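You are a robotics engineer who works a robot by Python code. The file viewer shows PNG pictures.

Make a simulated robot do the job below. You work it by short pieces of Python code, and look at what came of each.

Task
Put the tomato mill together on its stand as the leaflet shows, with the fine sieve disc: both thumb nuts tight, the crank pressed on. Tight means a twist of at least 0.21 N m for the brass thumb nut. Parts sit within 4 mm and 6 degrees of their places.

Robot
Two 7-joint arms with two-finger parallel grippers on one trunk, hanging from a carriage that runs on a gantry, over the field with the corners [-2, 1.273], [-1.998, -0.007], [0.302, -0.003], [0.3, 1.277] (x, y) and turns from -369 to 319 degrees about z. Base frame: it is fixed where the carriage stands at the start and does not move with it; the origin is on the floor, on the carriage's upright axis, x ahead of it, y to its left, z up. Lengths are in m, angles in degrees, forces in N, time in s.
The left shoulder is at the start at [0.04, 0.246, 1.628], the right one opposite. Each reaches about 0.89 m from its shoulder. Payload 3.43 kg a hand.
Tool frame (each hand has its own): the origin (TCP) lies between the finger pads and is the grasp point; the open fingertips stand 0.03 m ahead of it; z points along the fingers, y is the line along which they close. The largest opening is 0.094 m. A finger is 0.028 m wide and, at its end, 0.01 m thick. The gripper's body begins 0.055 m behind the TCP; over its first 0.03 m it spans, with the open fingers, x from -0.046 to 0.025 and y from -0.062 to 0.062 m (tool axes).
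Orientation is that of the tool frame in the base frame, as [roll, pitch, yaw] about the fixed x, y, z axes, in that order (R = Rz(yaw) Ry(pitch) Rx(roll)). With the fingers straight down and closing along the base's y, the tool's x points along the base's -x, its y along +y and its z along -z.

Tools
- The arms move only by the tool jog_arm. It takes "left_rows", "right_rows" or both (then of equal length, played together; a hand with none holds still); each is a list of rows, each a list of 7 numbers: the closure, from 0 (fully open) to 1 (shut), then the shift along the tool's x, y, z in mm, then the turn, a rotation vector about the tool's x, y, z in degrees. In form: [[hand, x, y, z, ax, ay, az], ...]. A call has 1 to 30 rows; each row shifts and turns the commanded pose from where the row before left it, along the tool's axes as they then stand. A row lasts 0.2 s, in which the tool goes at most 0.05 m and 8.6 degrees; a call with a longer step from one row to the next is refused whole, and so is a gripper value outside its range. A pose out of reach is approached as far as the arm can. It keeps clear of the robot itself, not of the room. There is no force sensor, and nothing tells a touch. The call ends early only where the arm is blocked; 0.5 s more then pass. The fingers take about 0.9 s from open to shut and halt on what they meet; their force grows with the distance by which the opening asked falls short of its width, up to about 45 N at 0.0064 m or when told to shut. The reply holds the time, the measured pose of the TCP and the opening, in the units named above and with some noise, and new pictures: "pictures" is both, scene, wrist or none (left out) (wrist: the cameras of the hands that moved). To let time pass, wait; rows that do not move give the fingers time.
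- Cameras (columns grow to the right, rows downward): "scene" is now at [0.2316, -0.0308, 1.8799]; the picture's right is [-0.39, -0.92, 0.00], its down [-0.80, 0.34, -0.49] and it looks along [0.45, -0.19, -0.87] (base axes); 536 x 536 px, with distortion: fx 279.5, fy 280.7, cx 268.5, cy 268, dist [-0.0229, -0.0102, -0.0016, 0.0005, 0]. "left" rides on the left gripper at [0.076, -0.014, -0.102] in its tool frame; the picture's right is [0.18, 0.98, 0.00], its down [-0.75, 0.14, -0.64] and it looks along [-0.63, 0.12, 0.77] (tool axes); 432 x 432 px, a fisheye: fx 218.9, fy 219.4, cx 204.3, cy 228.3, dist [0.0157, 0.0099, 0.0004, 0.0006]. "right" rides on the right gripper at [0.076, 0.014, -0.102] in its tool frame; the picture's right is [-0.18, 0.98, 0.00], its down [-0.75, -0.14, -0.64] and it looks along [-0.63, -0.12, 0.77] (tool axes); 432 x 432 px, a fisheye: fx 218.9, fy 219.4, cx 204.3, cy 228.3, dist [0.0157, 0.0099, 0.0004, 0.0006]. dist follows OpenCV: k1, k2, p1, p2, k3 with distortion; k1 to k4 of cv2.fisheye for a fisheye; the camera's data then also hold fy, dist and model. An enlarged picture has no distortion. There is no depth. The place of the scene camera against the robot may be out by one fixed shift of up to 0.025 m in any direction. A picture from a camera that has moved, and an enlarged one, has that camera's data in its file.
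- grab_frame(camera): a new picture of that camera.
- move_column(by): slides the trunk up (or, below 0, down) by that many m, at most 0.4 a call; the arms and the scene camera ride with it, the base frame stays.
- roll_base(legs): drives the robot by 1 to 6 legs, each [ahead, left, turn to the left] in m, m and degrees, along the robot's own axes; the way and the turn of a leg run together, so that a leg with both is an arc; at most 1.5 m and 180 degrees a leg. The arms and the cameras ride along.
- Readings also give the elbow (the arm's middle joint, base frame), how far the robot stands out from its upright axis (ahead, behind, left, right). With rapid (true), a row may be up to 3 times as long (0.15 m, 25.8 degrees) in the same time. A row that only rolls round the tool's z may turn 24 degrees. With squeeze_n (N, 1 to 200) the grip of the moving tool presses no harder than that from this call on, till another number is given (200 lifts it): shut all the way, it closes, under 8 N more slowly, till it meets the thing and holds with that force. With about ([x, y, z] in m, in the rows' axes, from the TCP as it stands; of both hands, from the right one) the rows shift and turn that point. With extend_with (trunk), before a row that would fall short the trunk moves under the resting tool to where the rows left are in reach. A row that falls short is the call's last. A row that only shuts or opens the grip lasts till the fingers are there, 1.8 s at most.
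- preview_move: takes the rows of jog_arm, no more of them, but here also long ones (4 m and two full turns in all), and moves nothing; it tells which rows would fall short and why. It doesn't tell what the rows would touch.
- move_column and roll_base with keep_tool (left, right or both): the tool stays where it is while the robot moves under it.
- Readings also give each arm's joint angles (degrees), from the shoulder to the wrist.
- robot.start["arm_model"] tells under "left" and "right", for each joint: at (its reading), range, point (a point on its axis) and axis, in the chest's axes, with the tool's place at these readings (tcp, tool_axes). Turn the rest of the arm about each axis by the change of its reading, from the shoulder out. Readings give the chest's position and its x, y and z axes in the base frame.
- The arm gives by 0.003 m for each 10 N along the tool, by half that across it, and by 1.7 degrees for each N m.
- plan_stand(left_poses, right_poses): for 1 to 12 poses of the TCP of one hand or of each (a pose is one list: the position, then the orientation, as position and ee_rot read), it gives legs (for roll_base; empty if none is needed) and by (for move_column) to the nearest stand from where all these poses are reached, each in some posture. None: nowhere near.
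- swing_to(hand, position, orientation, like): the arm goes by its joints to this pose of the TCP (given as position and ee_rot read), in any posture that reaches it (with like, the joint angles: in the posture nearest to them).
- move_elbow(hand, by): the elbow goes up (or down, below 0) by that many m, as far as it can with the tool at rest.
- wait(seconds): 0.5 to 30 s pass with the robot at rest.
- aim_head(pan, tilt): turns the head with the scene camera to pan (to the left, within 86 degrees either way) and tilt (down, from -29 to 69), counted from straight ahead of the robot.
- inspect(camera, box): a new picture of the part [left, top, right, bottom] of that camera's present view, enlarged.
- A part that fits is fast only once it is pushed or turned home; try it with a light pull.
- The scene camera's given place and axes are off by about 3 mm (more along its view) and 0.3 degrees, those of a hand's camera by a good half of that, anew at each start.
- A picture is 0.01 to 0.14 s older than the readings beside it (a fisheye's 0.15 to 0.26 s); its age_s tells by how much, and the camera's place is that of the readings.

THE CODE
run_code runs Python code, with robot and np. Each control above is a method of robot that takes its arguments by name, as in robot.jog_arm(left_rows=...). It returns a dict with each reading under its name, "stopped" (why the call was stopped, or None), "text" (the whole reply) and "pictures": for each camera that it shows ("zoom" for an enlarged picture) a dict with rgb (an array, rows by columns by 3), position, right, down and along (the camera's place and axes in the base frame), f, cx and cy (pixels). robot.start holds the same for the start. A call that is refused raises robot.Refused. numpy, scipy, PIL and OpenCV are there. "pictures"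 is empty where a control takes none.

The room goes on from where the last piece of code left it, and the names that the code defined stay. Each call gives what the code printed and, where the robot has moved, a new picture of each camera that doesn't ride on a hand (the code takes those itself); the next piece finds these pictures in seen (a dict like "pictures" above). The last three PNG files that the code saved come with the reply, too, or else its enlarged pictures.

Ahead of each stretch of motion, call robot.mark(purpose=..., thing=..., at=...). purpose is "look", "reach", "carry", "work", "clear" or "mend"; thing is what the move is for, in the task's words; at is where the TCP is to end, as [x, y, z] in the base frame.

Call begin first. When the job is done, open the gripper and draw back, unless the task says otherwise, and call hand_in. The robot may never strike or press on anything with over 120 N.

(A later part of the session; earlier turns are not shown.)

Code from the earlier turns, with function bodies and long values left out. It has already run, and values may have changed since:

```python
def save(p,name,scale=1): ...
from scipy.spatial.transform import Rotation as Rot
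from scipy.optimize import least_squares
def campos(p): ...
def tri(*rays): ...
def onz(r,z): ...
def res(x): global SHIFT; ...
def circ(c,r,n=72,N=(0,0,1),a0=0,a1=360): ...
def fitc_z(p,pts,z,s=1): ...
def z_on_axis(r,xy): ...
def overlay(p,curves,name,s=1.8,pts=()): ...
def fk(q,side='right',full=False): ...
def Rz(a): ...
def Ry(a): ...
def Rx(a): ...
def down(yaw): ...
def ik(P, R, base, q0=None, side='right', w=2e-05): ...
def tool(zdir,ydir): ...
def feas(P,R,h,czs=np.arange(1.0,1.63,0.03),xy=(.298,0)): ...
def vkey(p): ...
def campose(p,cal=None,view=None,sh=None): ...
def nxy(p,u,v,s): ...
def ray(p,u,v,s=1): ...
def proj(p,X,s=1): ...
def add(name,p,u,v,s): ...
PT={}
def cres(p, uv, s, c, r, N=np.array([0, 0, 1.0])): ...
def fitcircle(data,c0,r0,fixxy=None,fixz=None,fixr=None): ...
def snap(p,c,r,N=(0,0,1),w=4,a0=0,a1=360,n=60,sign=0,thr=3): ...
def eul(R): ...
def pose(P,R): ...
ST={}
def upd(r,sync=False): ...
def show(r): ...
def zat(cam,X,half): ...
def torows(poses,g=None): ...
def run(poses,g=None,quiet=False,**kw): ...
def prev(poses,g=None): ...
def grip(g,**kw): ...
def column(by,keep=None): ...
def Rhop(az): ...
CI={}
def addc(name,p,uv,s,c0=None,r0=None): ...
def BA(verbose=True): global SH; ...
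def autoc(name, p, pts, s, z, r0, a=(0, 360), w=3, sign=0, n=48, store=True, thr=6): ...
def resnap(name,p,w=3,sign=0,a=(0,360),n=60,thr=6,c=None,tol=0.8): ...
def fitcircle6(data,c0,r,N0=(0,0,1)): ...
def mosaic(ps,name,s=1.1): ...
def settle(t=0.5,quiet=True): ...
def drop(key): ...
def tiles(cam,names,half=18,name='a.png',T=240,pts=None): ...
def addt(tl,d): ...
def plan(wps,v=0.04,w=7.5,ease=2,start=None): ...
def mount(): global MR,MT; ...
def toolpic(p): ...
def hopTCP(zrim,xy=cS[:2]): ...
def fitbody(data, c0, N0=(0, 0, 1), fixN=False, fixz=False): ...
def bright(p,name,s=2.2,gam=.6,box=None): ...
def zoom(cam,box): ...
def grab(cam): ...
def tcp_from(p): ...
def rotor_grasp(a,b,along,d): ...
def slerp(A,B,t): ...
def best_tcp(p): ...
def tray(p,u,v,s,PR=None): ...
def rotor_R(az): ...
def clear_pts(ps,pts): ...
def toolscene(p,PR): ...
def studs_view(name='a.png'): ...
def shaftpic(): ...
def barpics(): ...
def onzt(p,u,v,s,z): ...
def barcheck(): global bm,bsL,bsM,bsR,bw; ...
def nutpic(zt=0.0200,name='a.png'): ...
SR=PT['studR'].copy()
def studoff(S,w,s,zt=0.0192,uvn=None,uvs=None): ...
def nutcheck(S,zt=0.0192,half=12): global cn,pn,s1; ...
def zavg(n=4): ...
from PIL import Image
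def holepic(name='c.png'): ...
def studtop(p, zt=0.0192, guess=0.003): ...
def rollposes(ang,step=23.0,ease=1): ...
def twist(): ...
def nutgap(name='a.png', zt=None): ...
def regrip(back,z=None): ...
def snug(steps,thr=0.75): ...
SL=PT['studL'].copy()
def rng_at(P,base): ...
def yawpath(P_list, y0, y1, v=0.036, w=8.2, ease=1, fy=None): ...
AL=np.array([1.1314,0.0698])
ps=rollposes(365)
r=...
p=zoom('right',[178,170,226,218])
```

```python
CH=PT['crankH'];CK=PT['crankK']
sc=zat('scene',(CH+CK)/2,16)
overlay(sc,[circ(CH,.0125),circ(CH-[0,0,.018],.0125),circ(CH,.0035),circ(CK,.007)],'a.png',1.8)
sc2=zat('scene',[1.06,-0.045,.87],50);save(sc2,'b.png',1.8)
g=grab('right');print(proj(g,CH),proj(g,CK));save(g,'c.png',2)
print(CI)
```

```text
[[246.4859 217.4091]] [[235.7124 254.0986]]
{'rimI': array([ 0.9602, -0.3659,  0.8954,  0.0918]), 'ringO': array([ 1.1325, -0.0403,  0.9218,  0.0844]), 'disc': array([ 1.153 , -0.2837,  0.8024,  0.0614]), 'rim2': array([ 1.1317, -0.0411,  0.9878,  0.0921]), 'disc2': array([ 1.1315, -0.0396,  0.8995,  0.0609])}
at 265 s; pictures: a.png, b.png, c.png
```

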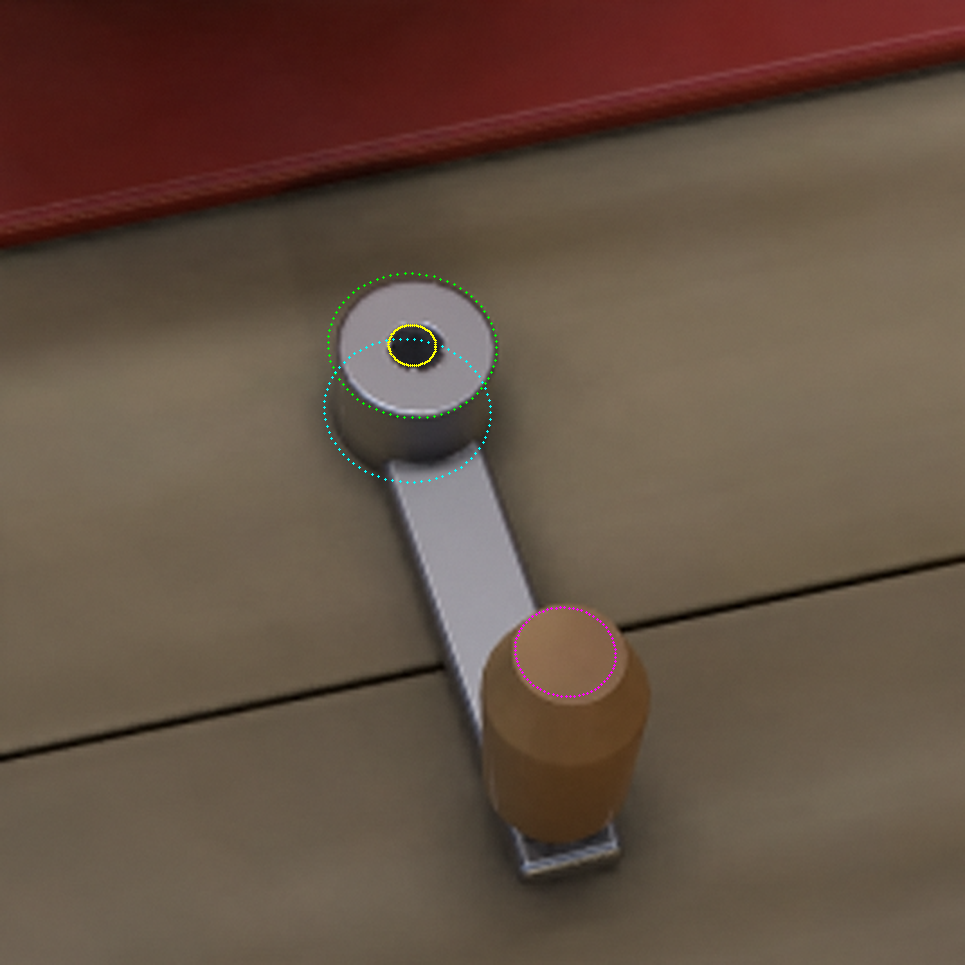

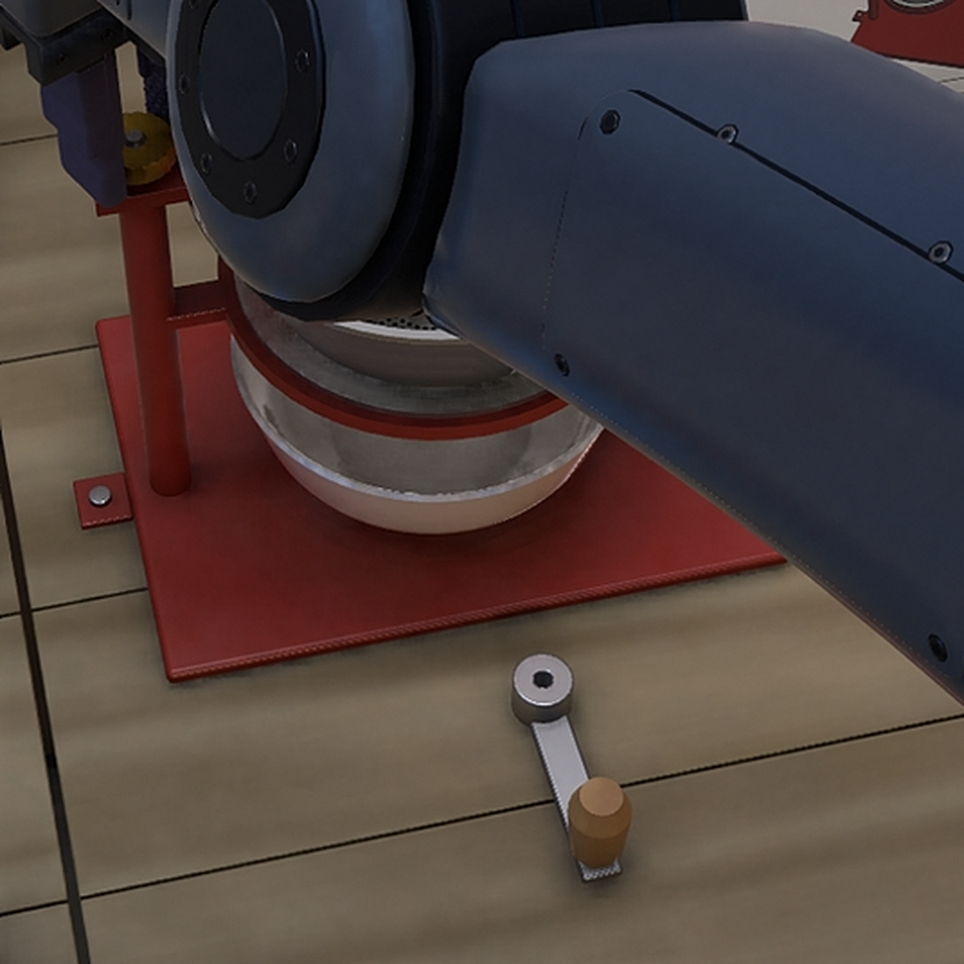

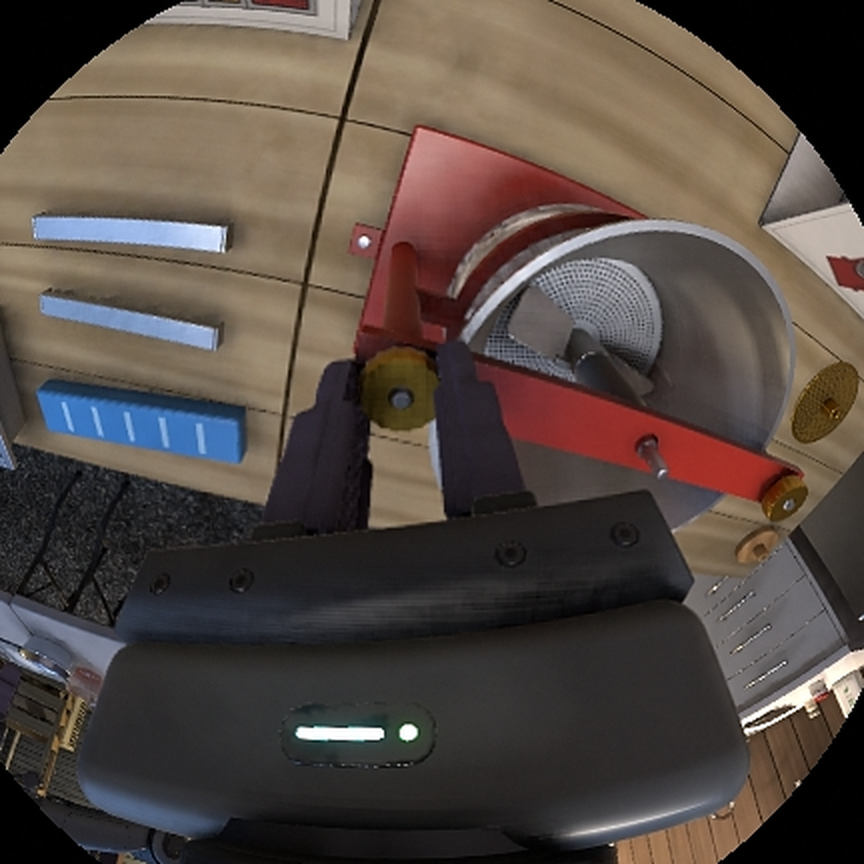

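```python
def ytpath(P_list,y0,y1,t0,t1,fy=([0,1],[0,1]),ft=([0,1],[0,1]),v=0.036,w=8.2,ease=1):
    ps=plan([(p,ST['CR']) for p in P_list],v=0.002,ease=0);P=np.array([ST['CP']]+[p for p,_ in ps])
    s=np.r_[0,np.cumsum(np.linalg.norm(np.diff(P,axis=0),axis=1))];f=s/s[-1]
    Y=y0+(y1-y0)*np.interp(f,*fy);T=t0+(t1-t0)*np.interp(f,*ft)
    c=np.r_[0,np.cumsum(np.maximum(np.diff(s)/v,np.hypot(np.diff(Y),np.diff(T))/w))]
    m=1
    while True:
        i=np.arange(m);wt=np.minimum(1,np.minimum(i+1,m-i)/(ease+1))
        if wt.sum()>=c[-1]: break
        m+=1
    tt=np.cumsum(wt)/wt.sum()*c[-1]
    return [(np.array([np.interp(t,c,P[:,k]) for k in range(3)]),down(np.interp(t,c,Y))@Ry(-np.interp(t,c,T))) for t in tt]
# rough hull of the hand in the tool frame
HB=[[x,y,z] for x in(-.046,-.02,.025) for y in(-.062,-.03,0,.03,.062) for z in(-.055,-.085,-.115)]
HB+=[[.05*np.cos(a),.05*np.sin(a),z] for a in np.arange(0,6.28,.4) for z in np.arange(-.27,-.11,.02)]
HB+=[[x,y,z] for x in(.06,.10) for y in(-.01,.04) for z in(-.085,-.125)]
HB+=[[x,y,z] for x in(-.014,.014) for y in(-.035,.035) for z in(-.04,0,.0306)]
HB=np.array(HB)
def standgap(ps,pts=HB):
    out=[]
    for p,R in ps:
        W=p+pts@R.T;rr=np.linalg.norm(W[:,:2]-PT['shaft'][:2],axis=1);z=W[:,2]
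        d1=np.hypot(np.maximum(rr-.096,0),np.maximum(z-.988,0))
        dx=np.maximum(abs(W[:,0]-1.1325)-.014,0);dy=np.maximum(abs(W[:,1]+.0405)-.13,0);dz=np.maximum(z-1.0,0)
        d2=np.sqrt(dx**2+dy**2+dz**2)
        d3=np.min([np.hypot(np.maximum(np.linalg.norm(W[:,:2]-S[:2],axis=1)-r_,0),np.maximum(z-S[2],0)) for S,r_ in((SL,.014),(SR,.014),(PT['shaft'],.005))],0)
        out.append((round(d1.min(),3),round(d2.min(),3),round(d3.min(),3)))
    return out
TILT=18
cy=np.degrees(np.arctan2(*(CH-CK)[[1,0]]));print(cy)
Rc=down(cy)@Ry(-TILT)
def crank_grasp(H,R):
    # contact line (hub axis) crosses the pad's end at tool x=+0.005, 4 mm above the bench
    return np.array([H[0],H[1],0.8042])-R@np.array([0.005,0.0003,0.0306])
Pc=crank_grasp(CH,Rc);print(Pc,(Pc+Rc@np.array([.014,0,.0306])))
Ph=Pc-Rc[:,2]*0.036
print(Rot.from_matrix(ST['CR']@down(0).T).as_rotvec(degrees=True))
psC=ytpath([[*ST['CP'][:2],1.085],[1.03,0.02,1.085],[0.94,-0.05,1.04],Pc-Rc[:,2]*0.12,Ph],-154,cy,0,TILT,fy=([0,.06,.8,1],[0,0,1,1]),ft=([0,.2,.7,1],[0,0,1,1]))
for (p,R),g in zip(psC+[(Pc,Rc)],standgap(psC+[(Pc,Rc)])): print(p.round(3),[float(a) for a in g])
prev(psC+[(Pc,Rc)],0.55)
```

```text
1.7663278518800485
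[ 0.9926 -0.054   0.8348] [ 0.9888 -0.0542  0.8014]
[  -0.   -0. -154.]
[1.13  0.069 1.052] [0.033, 0.021, 0.022]
[1.121 0.065 1.07 ] [0.051, 0.039, 0.031]
[1.109 0.059 1.079] [0.061, 0.049, 0.037]
[1.095 0.052 1.084] [0.065, 0.053, 0.041]
[1.081 0.045 1.085] [0.066, 0.054, 0.044]
[1.067 0.038 1.085] [0.066, 0.056, 0.049]
[1.053 0.03  1.083] [0.064, 0.059, 0.056]
[1.04  0.023 1.081] [0.062, 0.065, 0.066]
[1.026 0.014 1.078] [0.058, 0.073, 0.077]
[1.014 0.006 1.074] [0.055, 0.082, 0.087]
[ 1.001 -0.003  1.07 ] [0.052, 0.089, 0.095]
[ 0.989 -0.012  1.065] [0.05, 0.097, 0.103]
[ 0.978 -0.021  1.059] [0.048, 0.105, 0.112]
[ 0.967 -0.029  1.051] [0.047, 0.114, 0.121]
[ 0.958 -0.038  1.041] [0.048, 0.122, 0.131]
[ 0.951 -0.045  1.029] [0.05, 0.13, 0.139]
[ 0.947 -0.05   1.014] [0.053, 0.135, 0.141]
[ 0.947 -0.052  0.999] [0.055, 0.137, 0.143]
[ 0.95  -0.053  0.983] [0.056, 0.136, 0.145]
[ 0.953 -0.054  0.967] [0.057, 0.136, 0.145]
[ 0.957 -0.054  0.952] [0.059, 0.135, 0.139]
[ 0.966 -0.055  0.919] [0.044, 0.124, 0.129]
[ 0.976 -0.055  0.886] [0.034, 0.114, 0.12]
[ 0.982 -0.054  0.869] [0.029, 0.108, 0.115]
[ 0.993 -0.054  0.835] [0.018, 0.097, 0.104]
25 rows: every row is in reach
at 265 s; pictures: scene
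```

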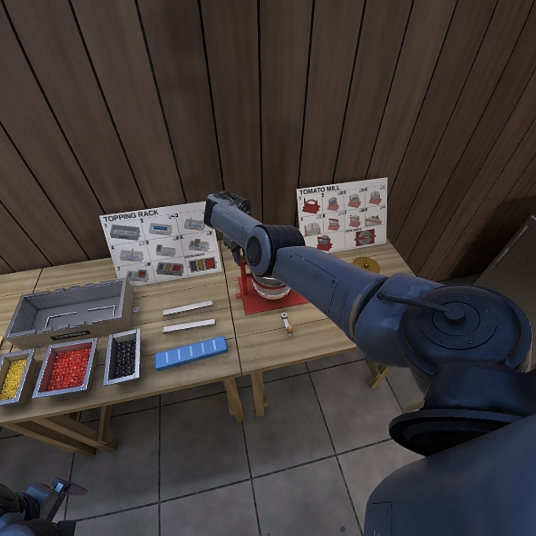

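```python
robot.mark(purpose="clear",thing="brass thumb nut",at=[AL[0],AL[1],1.07])
r=grip(0.55,quiet=True);print(r['right_opening'],twist())
robot.mark(purpose="reach",thing="crank",at=list(map(float,Pc)))
r=run([(np.array([*ST['CP'][:2],1.042]),ST['CR'])]+psC,0.55); settle(0.5)
k1=zat('right',CH,22)
uv=snap(k1,CH,.004,w=16,thr=2);c,rr,sd=fitc_z(k1,uv,0.818);print('hole',c,rr,sd,len(uv))
uv=snap(k1,c,.012,w=12,thr=2);c2,rr2,sd=fitc_z(k1,uv,0.818);print('hub',c2,rr2,sd,len(uv))
overlay(k1,[circ(c,rr),circ(c2,rr2),circ(c2-[0,0,.018],rr2)],'a.png',2)
print(tcp_from(k1)[0],ST['P'],ST['CP'])
save(grab('right'),'b.png',2)
sc2=zat('scene',[1.10,-0.045,.95],50);save(sc2,'c.png',1.8)
```

```text
0.0426 -0.0001745329252231282
t 272.2 P [ 0.9816 -0.0531  0.8695] rot [-180.0, 17.9, -178.3] open 0.0426 err mm [0.1 1.3 0.4] deg [-0.    0.1  -0.07] 
  q [ -3.6   4.3  52.3  82.4  -7.3 -65.6  15. ] chest [0.2958 0.001  1.4587] h 60.9 stopped None
   ["right joints allow a turn about the tool's z of: [300.0, -310.0]"]
hole [ 0.9971 -0.055   0.818 ] 0.003954875892969615 0.0002596401155652153 52
hub [ 0.9968 -0.0553  0.818 ] 0.011504082653435797 0.0002275501649204949 60
[ 0.9808 -0.0531  0.87  ] [ 0.9814 -0.0536  0.8699] [ 0.9815 -0.0544  0.8691]
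at 273 s; pictures: scene, a.png, b.png, c.png
```

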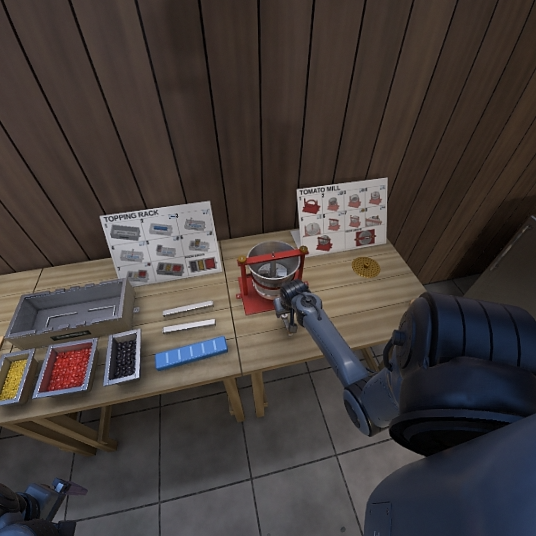

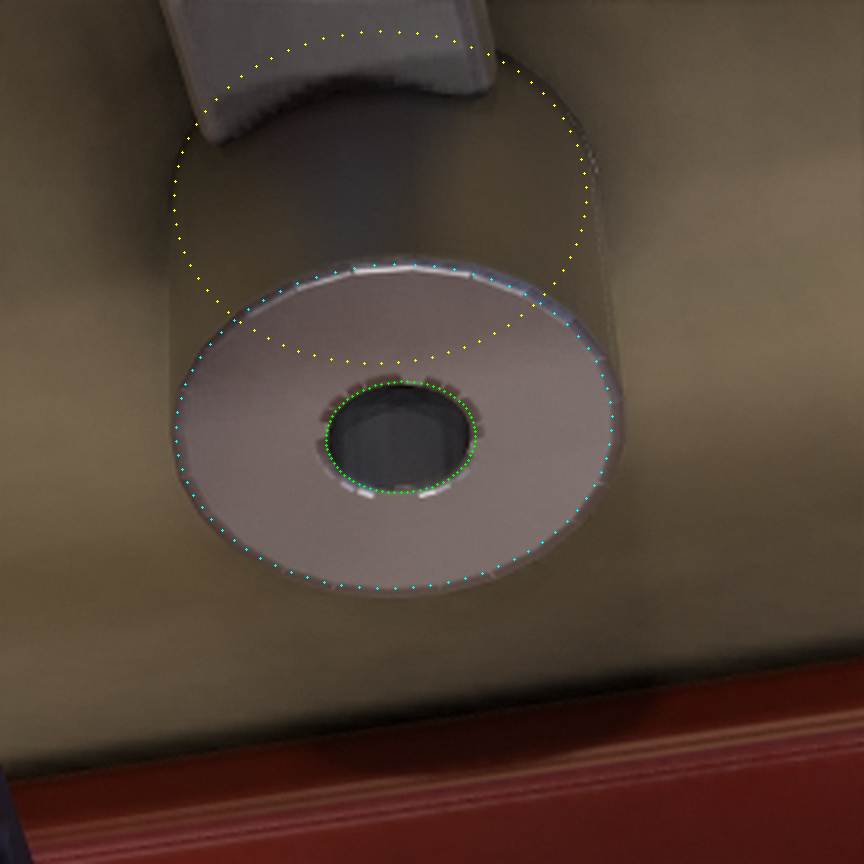

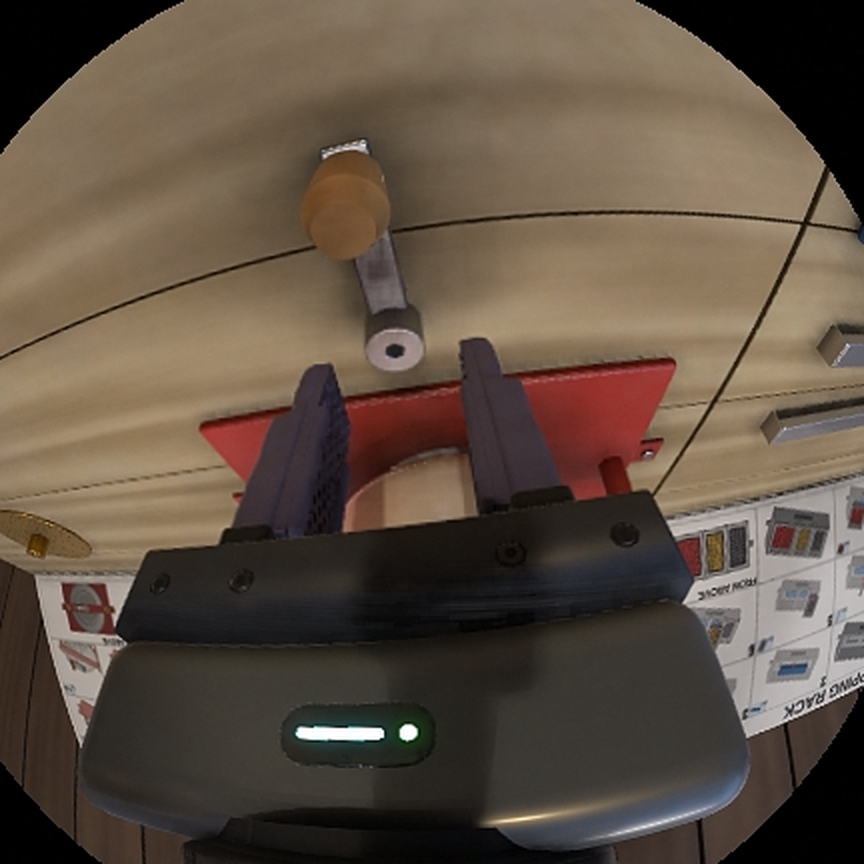

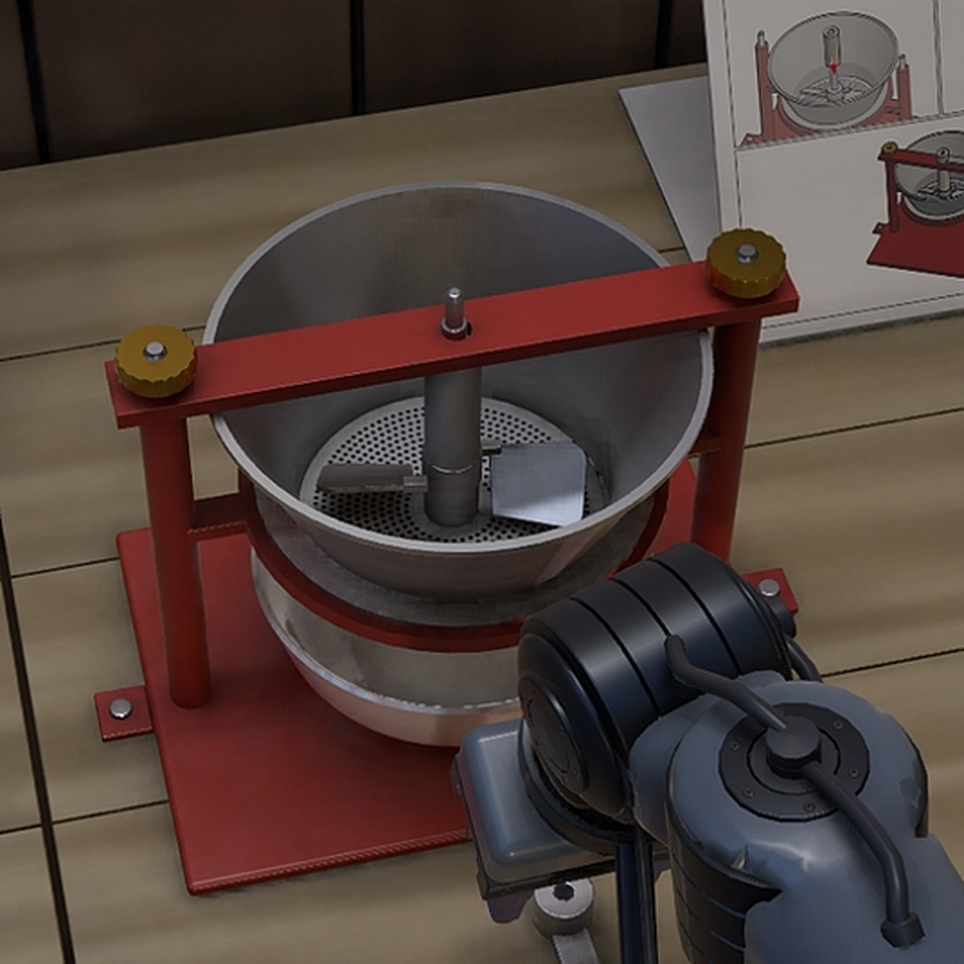

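```python
kk=zat('right',CK,30)
uv=snap(kk,CK+[0,-.0015,0],.0075,w=16,thr=1.5);ck,rk,sd=fitc_z(kk,uv,0.846);print('knob',ck,rk,sd,len(uv))
overlay(kk,[circ(ck,rk),circ(ck-[0,0,.04],.008)],'a.png',2)
hubc=(c+c2)/2;print('crank dir',np.degrees(np.arctan2(*(hubc-ck)[[1,0]])),np.linalg.norm((hubc-ck)[:2]))
sv=zat('scene',[1.1323,-0.0405,.92],22);bright(sv,'b.png') if False else save(sv,'b.png',2)
sp=zat('scene',PT['shaft'],9);overlay(sp,[circ(PT['shaft'],.002),circ([1.1325,-0.0408,1.0],.006),circ([1.1325,-0.0408,1.004],.005)],'c.png',1.8)
```

```text
knob [ 0.9267 -0.0571  0.846 ] 0.008071866487357877 0.0001966937599218536 48
crank dir 1.6051660131998955 0.0702435388573941
at 273 s; pictures: a.png, b.png, c.png
```

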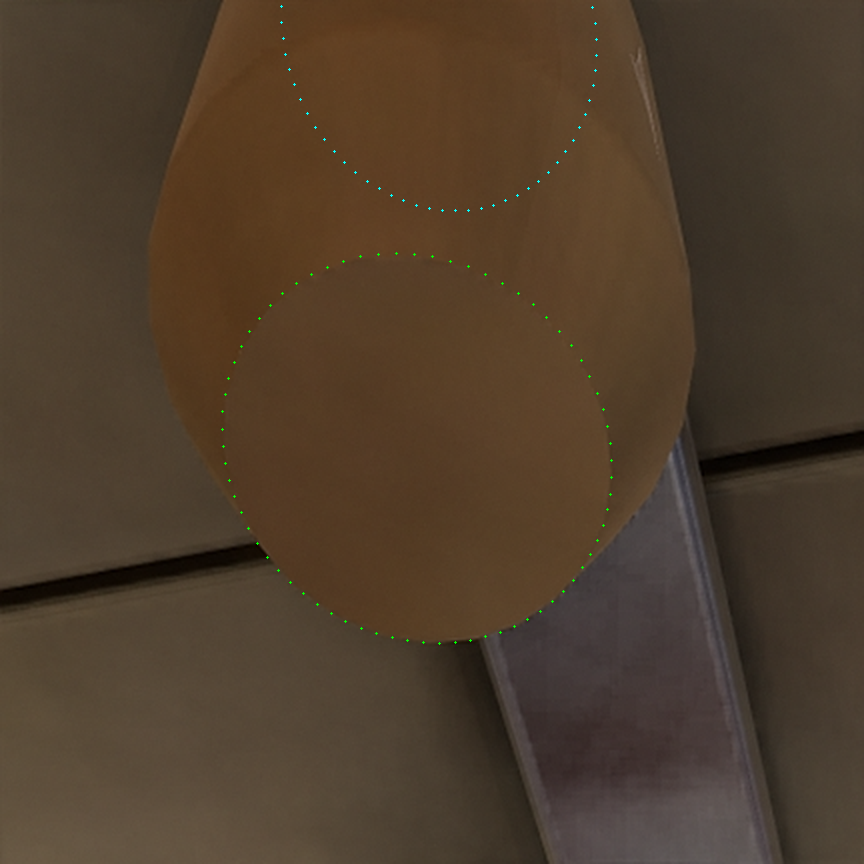

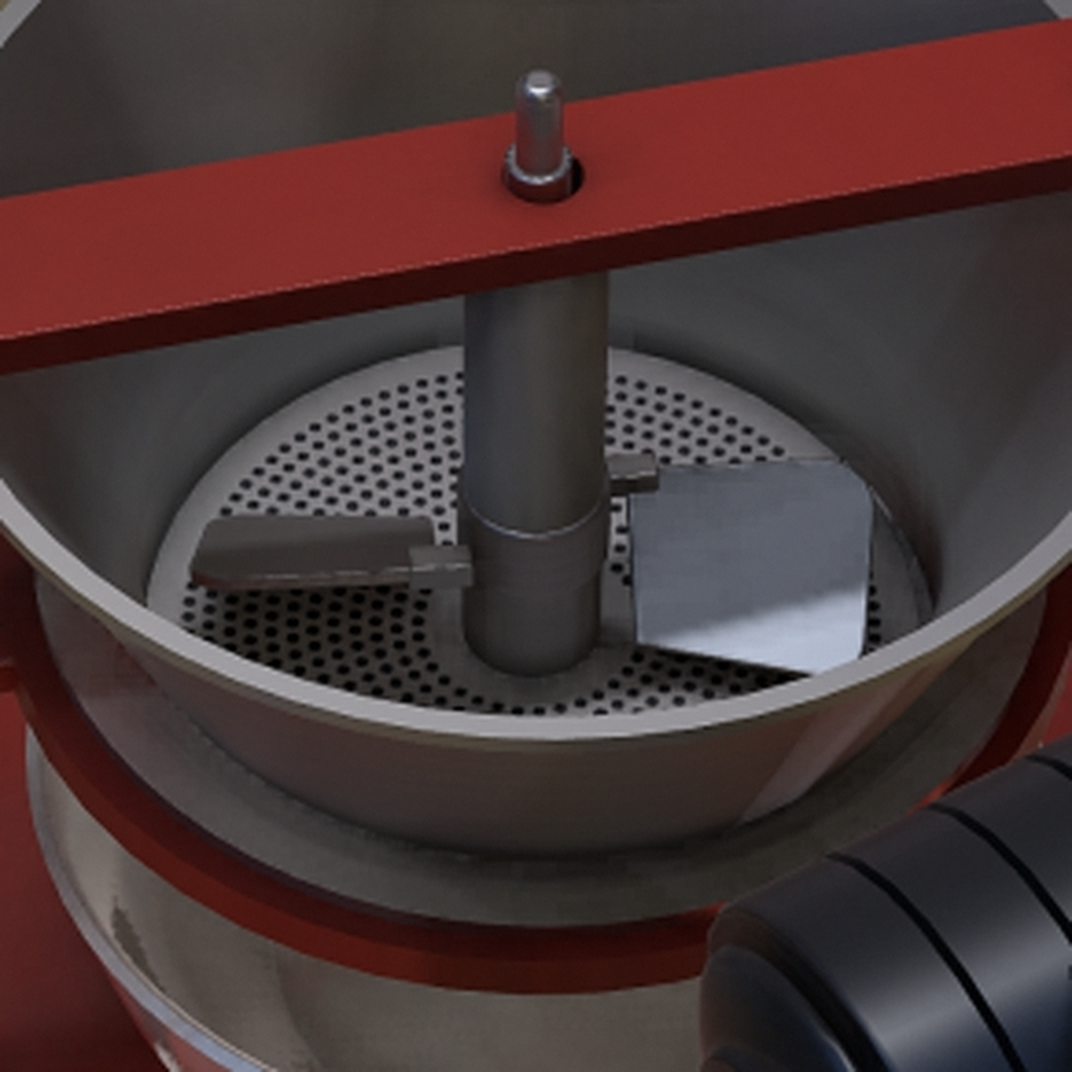

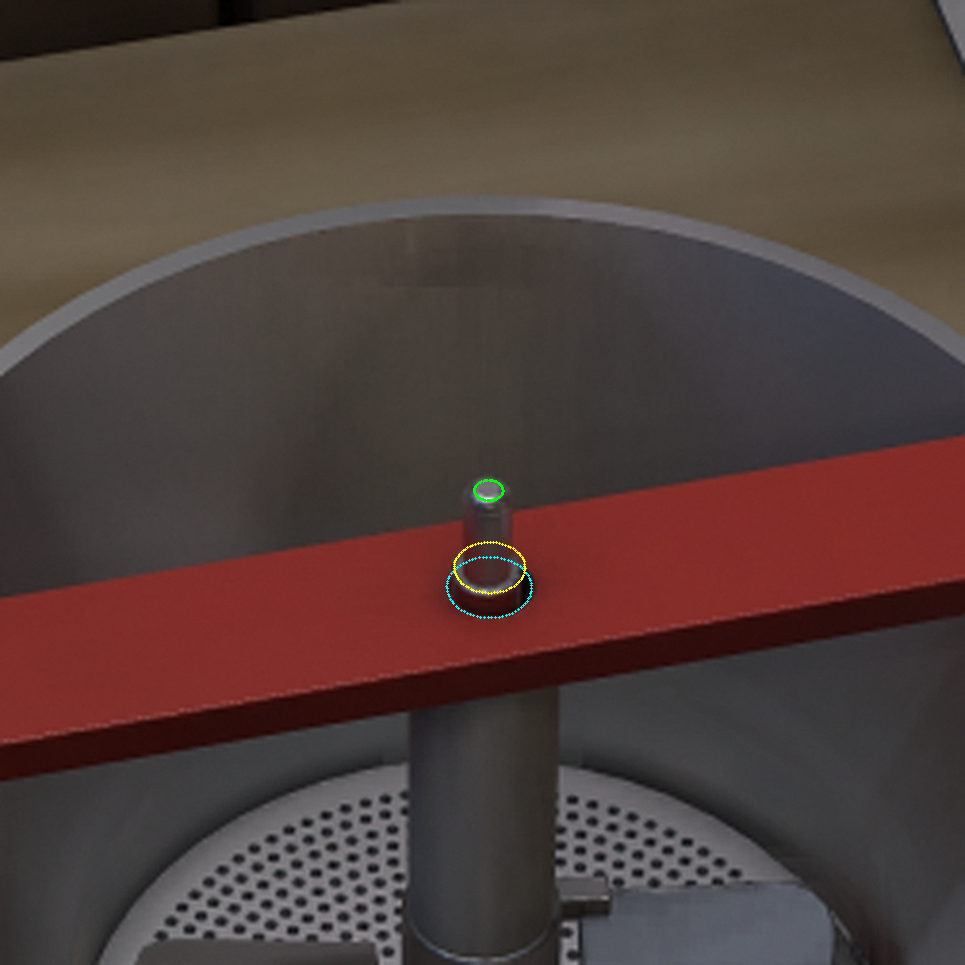

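```python
lz=zoom('scene',[350,222,382,254]);save(lz,'a.png',1.8)
lz2=zoom('scene',[305,222,345,262]);save(lz2,'b.png',1.8)
for z in (0.925,0.93):
    A=onz(ray(sv,440,553,2),z);B_=onz(ray(sv,632,462,2),z);print(z,A,B_,(A+B_)/2,np.degrees(np.arctan2(*(B_-A)[[1,0]])))
# rectified plan view of the vanes
import cv2
def rect(p,c,z,half,N=800):
    xs=np.linspace(half,-half,N);ys=np.linspace(half,-half,N);X,Yy=np.meshgrid(xs,ys,indexing='ij')
    P=np.c_[c[0]+X.ravel(),c[1]+Yy.ravel(),np.full(N*N,z)];uv=proj(p,P).astype(np.float32)
    return cv2.remap(p['rgb'],uv[:,0].reshape(N,N),uv[:,1].reshape(N,N),cv2.INTER_CUBIC)
Image.fromarray(rect(sv,[1.1323,-0.0405],0.925,0.07)).save('c.png')
```

```text
0.925 [ 1.1278 -0.0244  0.925 ] [ 1.1395 -0.0579  0.925 ] [ 1.1337 -0.0411  0.925 ] -70.75469601714282
0.93 [ 1.1236 -0.0234  0.93  ] [ 1.1352 -0.0567  0.93  ] [ 1.1294 -0.04    0.93  ] -70.75469601714317
at 273 s; pictures: a.png, b.png, c.png
```

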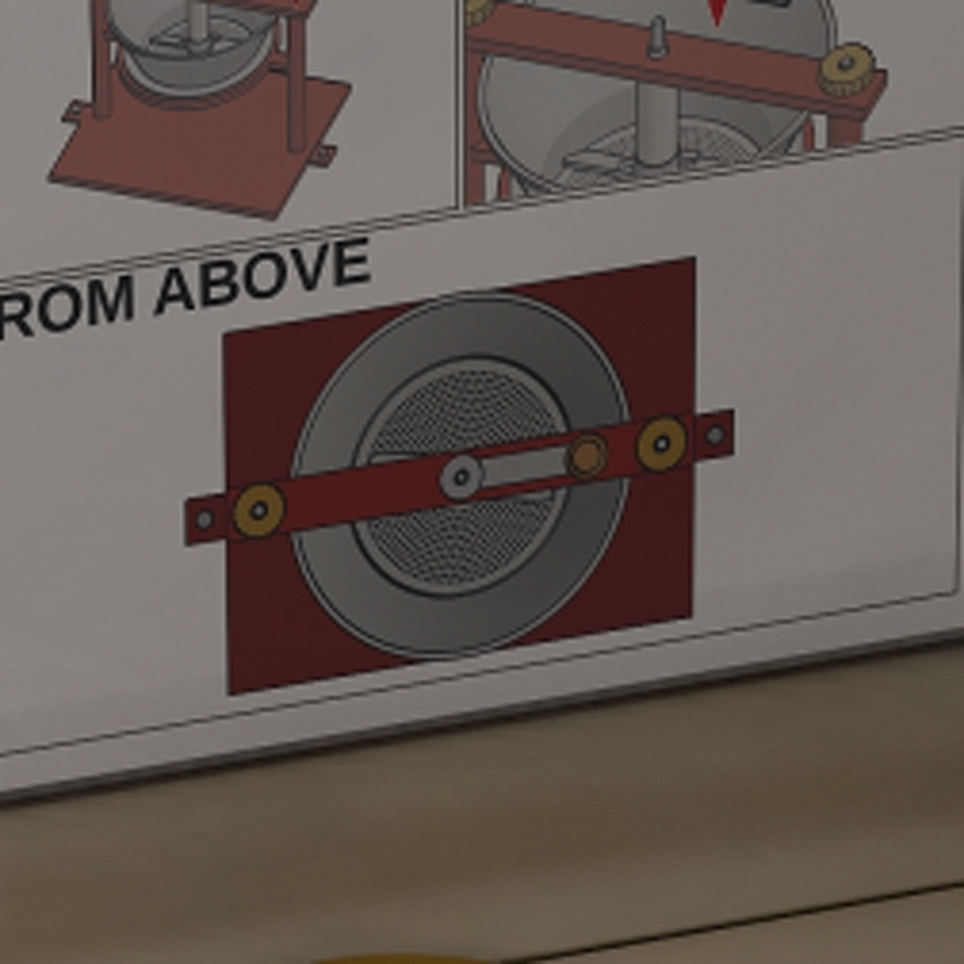

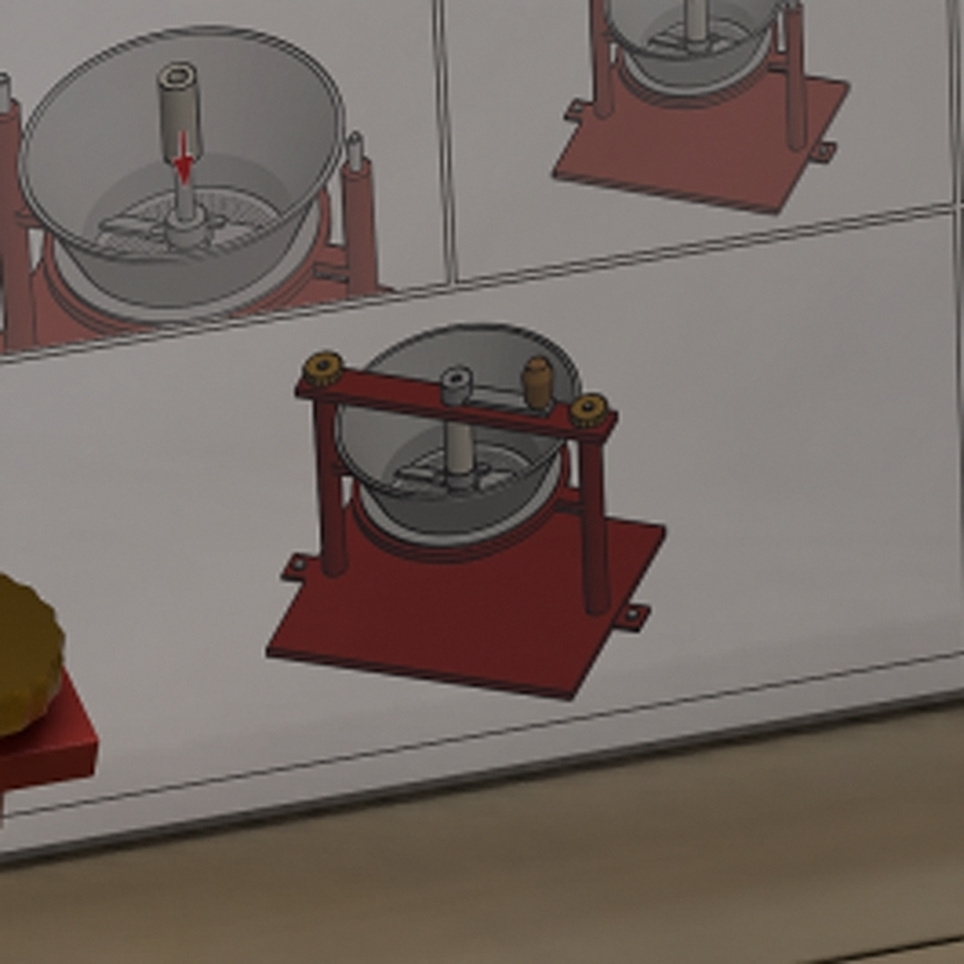

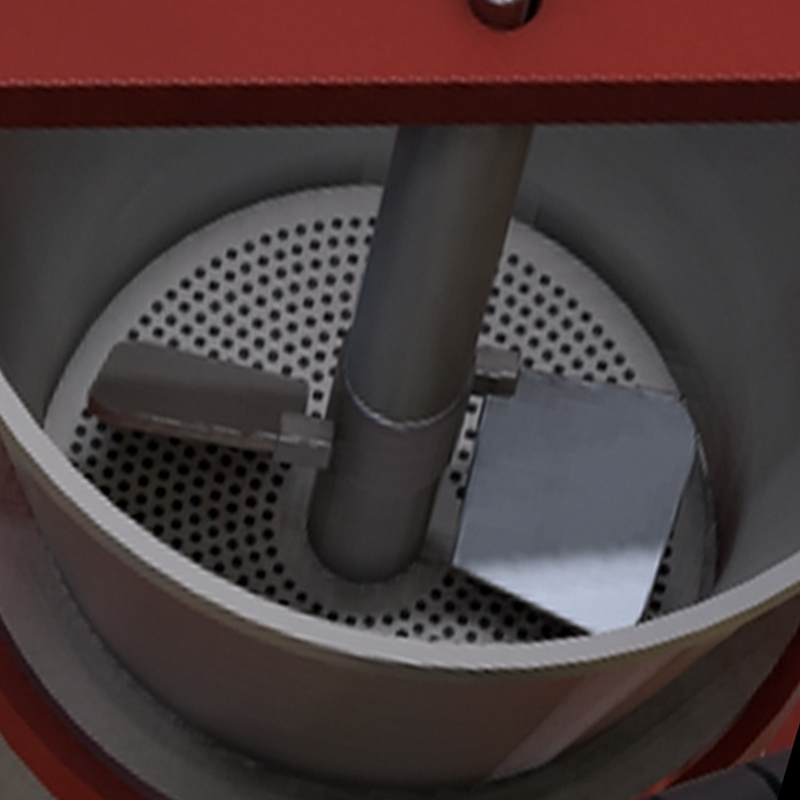

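```python
Pc2=Pc+[0.0003,-0.0025,0.0]
ps=plan([(Pc2,Rc)],v=0.018,ease=1)
r=run(ps,0.60)
r=grip(1.0,squeeze_n=200); settle(0.5)
Nt=Rc.T@np.array([0,0,1.]);print('hub axis in tool',Nt)
def hubpic(top,name='a.png'):
    p=zoom('right',[178,170,226,218]);t=toolpic(p)
    uv=snap(t,top,.0115,N=Nt,w=22,thr=2,a0=-60,a1=60);uv=np.r_[uv,snap(t,top,.0115,N=Nt,w=22,thr=2,a0=120,a1=240)]
    uh=snap(t,top,.004,N=Nt,w=20,thr=2)
    def pl(uv):
        out=[]
        for u,v in uv:
            o,d=ray(t,u,v);out.append(o+d*((top-o)@Nt)/(d@Nt))
        return np.array(out)
    res=[]
    for U,r0 in((uv,.0115),(uh,.004)):
        Q=pl(U);s=least_squares(lambda x:np.r_[np.linalg.norm(Q-x[:3],axis=1)-x[3],(x[:3]-top)@Nt*10],np.r_[top,r0],loss='soft_l1',f_scale=1e-4,x_scale=1e-3);res.append(s.x);print(s.x.round(5),len(U),np.std(s.fun).round(5))
    overlay(t,[circ(res[0][:3],res[0][3],N=Nt),circ(res[1][:3],res[1][3],N=Nt),circ(res[0][:3]-.018*Nt,.012,N=Nt)],name,2)
    return p,res
top0=Rc.T@(np.array([hubc[0],hubc[1],0.818])-ST['P']);top0[1]=0.0003;print(top0)
hp,res=hubpic(top0)
print(tcp_from(hp)[0],ST['P'],ST['CP'])
save(grab('right'),'b.png',2)
```

```text
t 274.8 P [ 0.9927 -0.0543  0.8357] rot [-179.9, 18.0, -178.5] open 0.0392 err mm [-0.2  2.2  0.9] deg [-0.1 -0.  -0.3] 
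  q [ -1.8   7.2  51.6  73.   -6.4 -59.6  14.6] chest [0.2957 0.001  1.4587] h 60.9 stopped None
   ["right joints allow a turn about the tool's z of: [300.0, -310.0]"]
t 275.3 P [ 0.9928 -0.0544  0.8355] rot [-180.0, 17.9, -178.5] open 0.0228 err mm [-0.1  2.1  0.7] deg [-0.    0.1  -0.27] 
  q [ -1.8   7.2  51.6  72.9  -6.4 -59.6  14.6] chest [0.2957 0.001  1.4587] h 60.9 stopped None
   ["right joints allow a turn about the tool's z of: [300.0, -310.0]"]
hub axis in tool [-0.309   0.     -0.9511]
[0.0017 0.0003 0.018 ]
[ 0.0004 -0.0001  0.0184  0.012 ] 113 0.00069
[0.0005 0.     0.0184 0.0038] 60 0.00019
[ 0.9938 -0.0552  0.8363] [ 0.993  -0.0544  0.8356] [ 0.9929 -0.0565  0.8348]
at 276 s; pictures: scene, a.png, b.png
```

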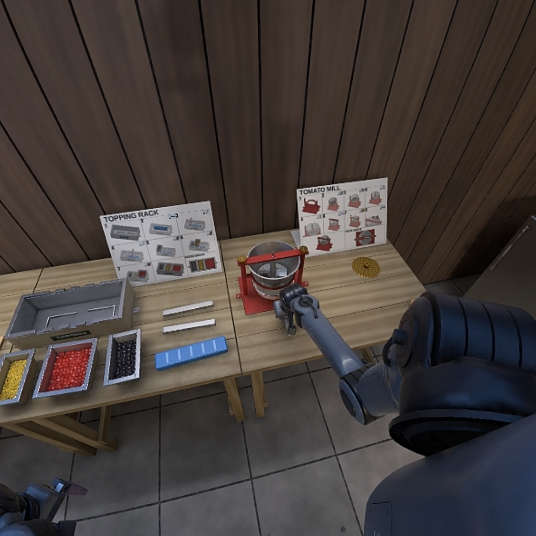

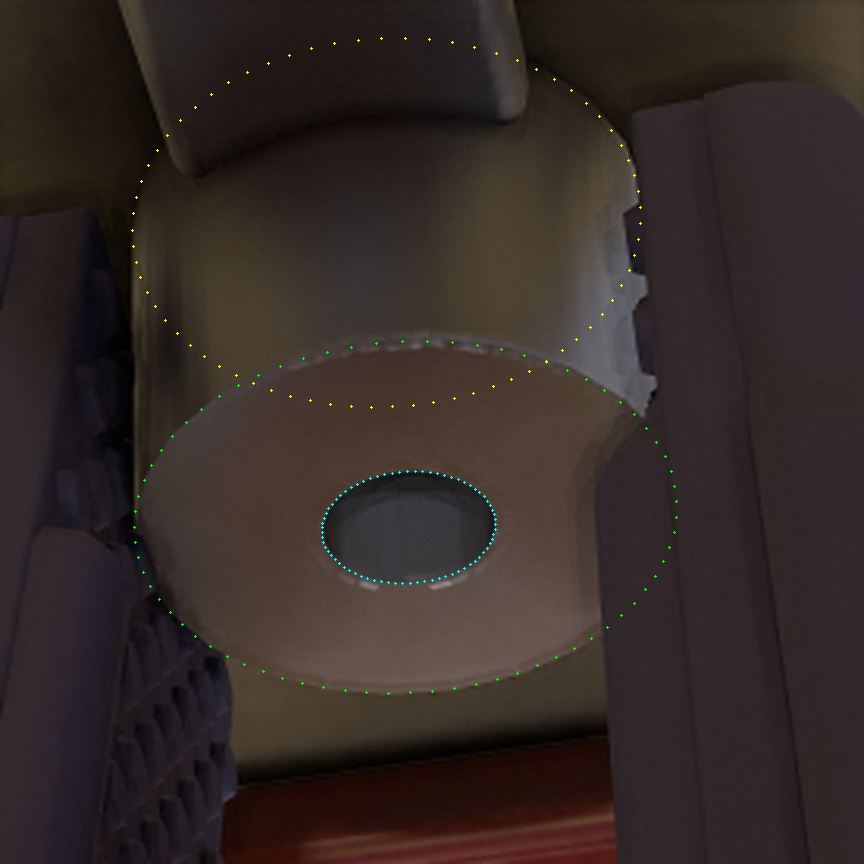

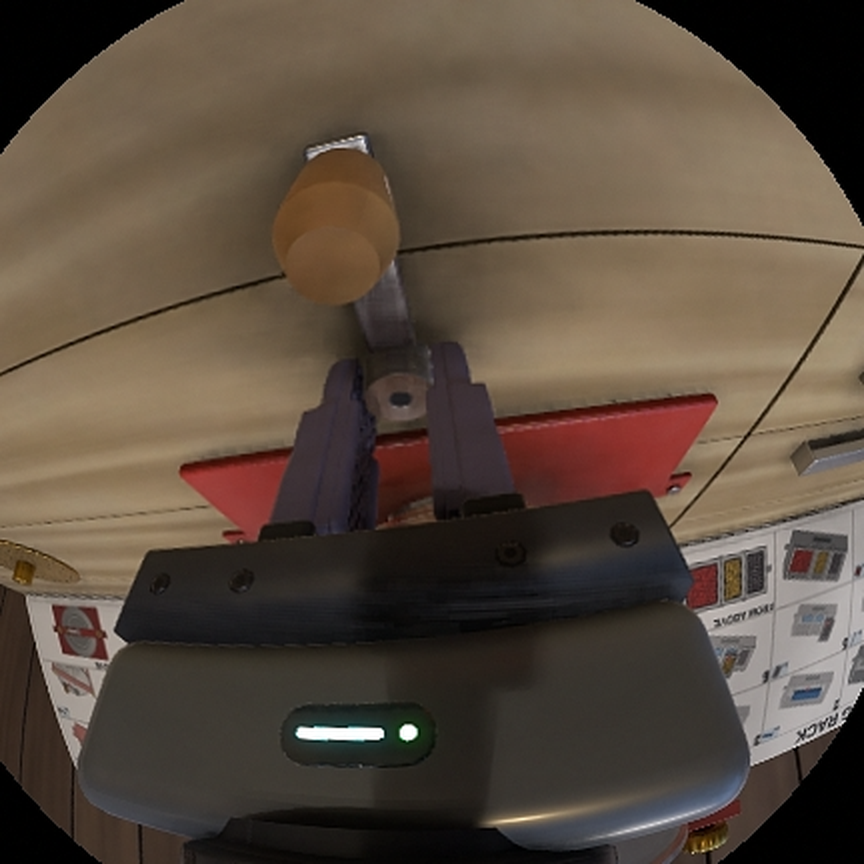

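```python
def knob_t(zt,name='c.png'):
    p=zoom('right',[135,90,205,160]);t=toolpic(p)
    c0=KT.copy()
    for w in (14,5):
        uv=snap(t,c0,.008,N=Nt,w=w,thr=1.0)
        Q=np.array([(lambda o,d:o+d*((KT-o)@Nt)/(d@Nt))(*ray(t,u,v)) for u,v in uv])
        s=least_squares(lambda x:np.r_[np.linalg.norm(Q-x[:3],axis=1)-x[3],(x[:3]-KT)@Nt*10],np.r_[c0,.008],loss='soft_l1',f_scale=1e-4,x_scale=1e-3);c0=s.x[:3]
    overlay(t,[circ(s.x[:3],s.x[3],N=Nt)],name,2);print('knob',s.x.round(5),len(uv));return p,s.x
hubT=np.array([0.0003,0.0001,0.0188]);hubB=hubT-.018*Nt
KT=hubT+Rc.T@(down(cy)@np.array([0.0702,0,-0.028]));print(KT)
kp0,k0=knob_t(0)
YF=82
Rf=down(YF)@Ry(-TILT);SH=PT['shaft'].copy()
def crankP(z,R=None,dxy=(0,0)):
    R=Rf if R is None else R
    return np.array([SH[0]+dxy[0],SH[1]+dxy[1],z])-R@hubB
Pf=crankP(1.030,dxy=(0,-.001))
psK=ytpath([ST['CP']+[-0.002,0,0.03],ST['CP']+[-0.035,0,0.14],[0.975,-0.055,1.085],[1.09,-0.047,1.095],Pf+[-.004,0,.02],Pf],cy,YF,TILT,TILT,fy=([0,.4,.92,1],[0,0,1,1]),v=0.032,ease=3)
HB2=np.r_[HB[np.abs(HB[:,2]+.04)>.001],[hubB+Rc.T@down(cy)@np.array([x,y,0]) for x in(-.012,.03,.082) for y in(-.012,.012)]]
for (p,R),g in zip(psK,standgap(psK,HB2)): print(p.round(3),[float(a) for a in g])
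prev(psK)
```

```text
[ 0.0584  0.0001 -0.0295]
knob [ 0.059   0.0002 -0.0297  0.0081] 55
[ 0.992 -0.057  0.843] [0.018, 0.098, 0.104]
[ 0.99  -0.057  0.858] [0.021, 0.1, 0.106]
[ 0.985 -0.057  0.882] [0.026, 0.105, 0.111]
[ 0.977 -0.057  0.912] [0.034, 0.113, 0.119]
[ 0.969 -0.056  0.943] [0.047, 0.122, 0.126]
[ 0.964 -0.056  0.975] [0.052, 0.13, 0.133]
[ 0.964 -0.056  1.003] [0.054, 0.129, 0.139]
[ 0.966 -0.056  1.024] [0.049, 0.123, 0.139]
[ 0.97  -0.055  1.045] [0.05, 0.116, 0.129]
[ 0.98  -0.055  1.064] [0.054, 0.109, 0.117]
[ 0.996 -0.054  1.079] [0.058, 0.099, 0.102]
[ 1.016 -0.052  1.087] [0.063, 0.088, 0.085]
[ 1.037 -0.051  1.09 ] [0.066, 0.077, 0.068]
[ 1.058 -0.049  1.092] [0.068, 0.066, 0.055]
[ 1.08  -0.048  1.093] [0.069, 0.06, 0.048]
[ 1.101 -0.047  1.092] [0.068, 0.056, 0.038]
[ 1.12  -0.047  1.086] [0.062, 0.05, 0.031]
[ 1.129 -0.047  1.074] [0.05, 0.038, 0.02]
[ 1.132 -0.047  1.066] [0.042, 0.03, 0.015]
19 rows: every row is in reach
at 276 s; pictures: scene, c.png
```

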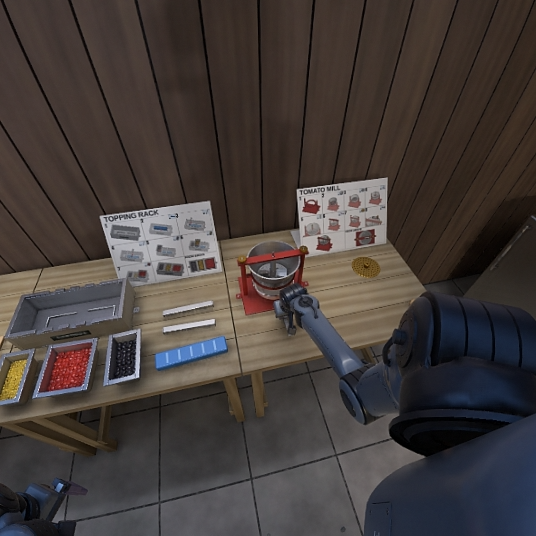

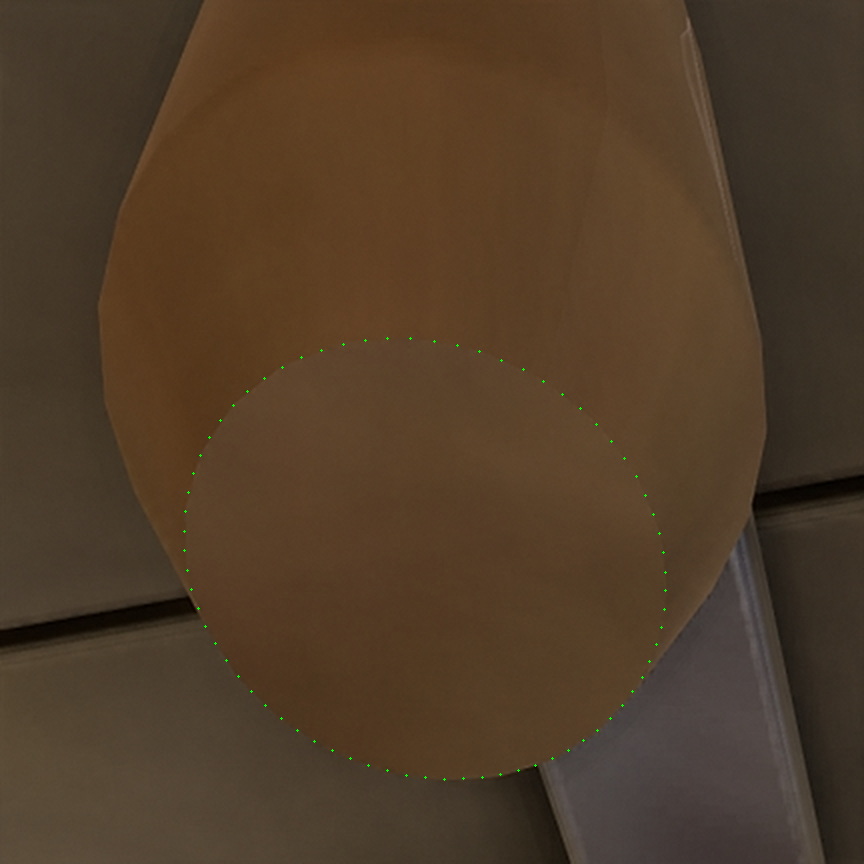

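```python
robot.mark(purpose="carry",thing="crank",at=list(map(float,crankP(1.004))))
r=run(psK[:2],1.0,quiet=True)
kp1,k1_=knob_t(0)
if np.linalg.norm(k1_[:3]-k0[:3])<0.0015 and r['right_opening']>0.021:
    r=run(psK[2:],1.0);settle(0.5)
    kp2,k2_=knob_t(0)
    hp,res=hubpic(hubT)
    g=grab('right');save(g,'b.png',2)
    s1=zat('scene',SH+[0,0,.01],16);save(s1,'c.png',1.8)
    print(tcp_from(hp)[0],ST['P'],ST['CP'])
    print('hub bottom rd',ST['P']+ST['R']@hubB,'cam',tcp_from(hp)[0]+tcp_from(hp)[1]@hubB)
```

```text
knob [ 0.059   0.0002 -0.0297  0.0081] 58
t 280.4 P [ 1.1308 -0.0458  1.0682] rot [179.8, 17.8, -98.4] open 0.0228 err mm [-0.9  1.1  2.2] deg [-0.17  0.22 -0.34] 
  q [ 31.6  30.9  75.9  58.3 -36.7 -99.7 -60.5] chest [0.2957 0.001  1.4587] h 60.9 stopped None
   ["right joints allow a turn about the tool's z of: [350.0, -170.0]"]
knob [ 0.0589  0.0003 -0.0297  0.0081] 56
[ 0.     -0.0003  0.0189  0.012 ] 115 0.00054
[ 0.0001 -0.0001  0.0189  0.0039] 60 0.00023
[ 1.1308 -0.0458  1.0665] [ 1.1306 -0.0458  1.0679] [ 1.1317 -0.0469  1.066 ]
hub bottom rd [ 1.1312 -0.0404  1.0319] cam [ 1.1313 -0.0403  1.0305]
at 281 s; pictures: scene, a.png, b.png, c.png
```

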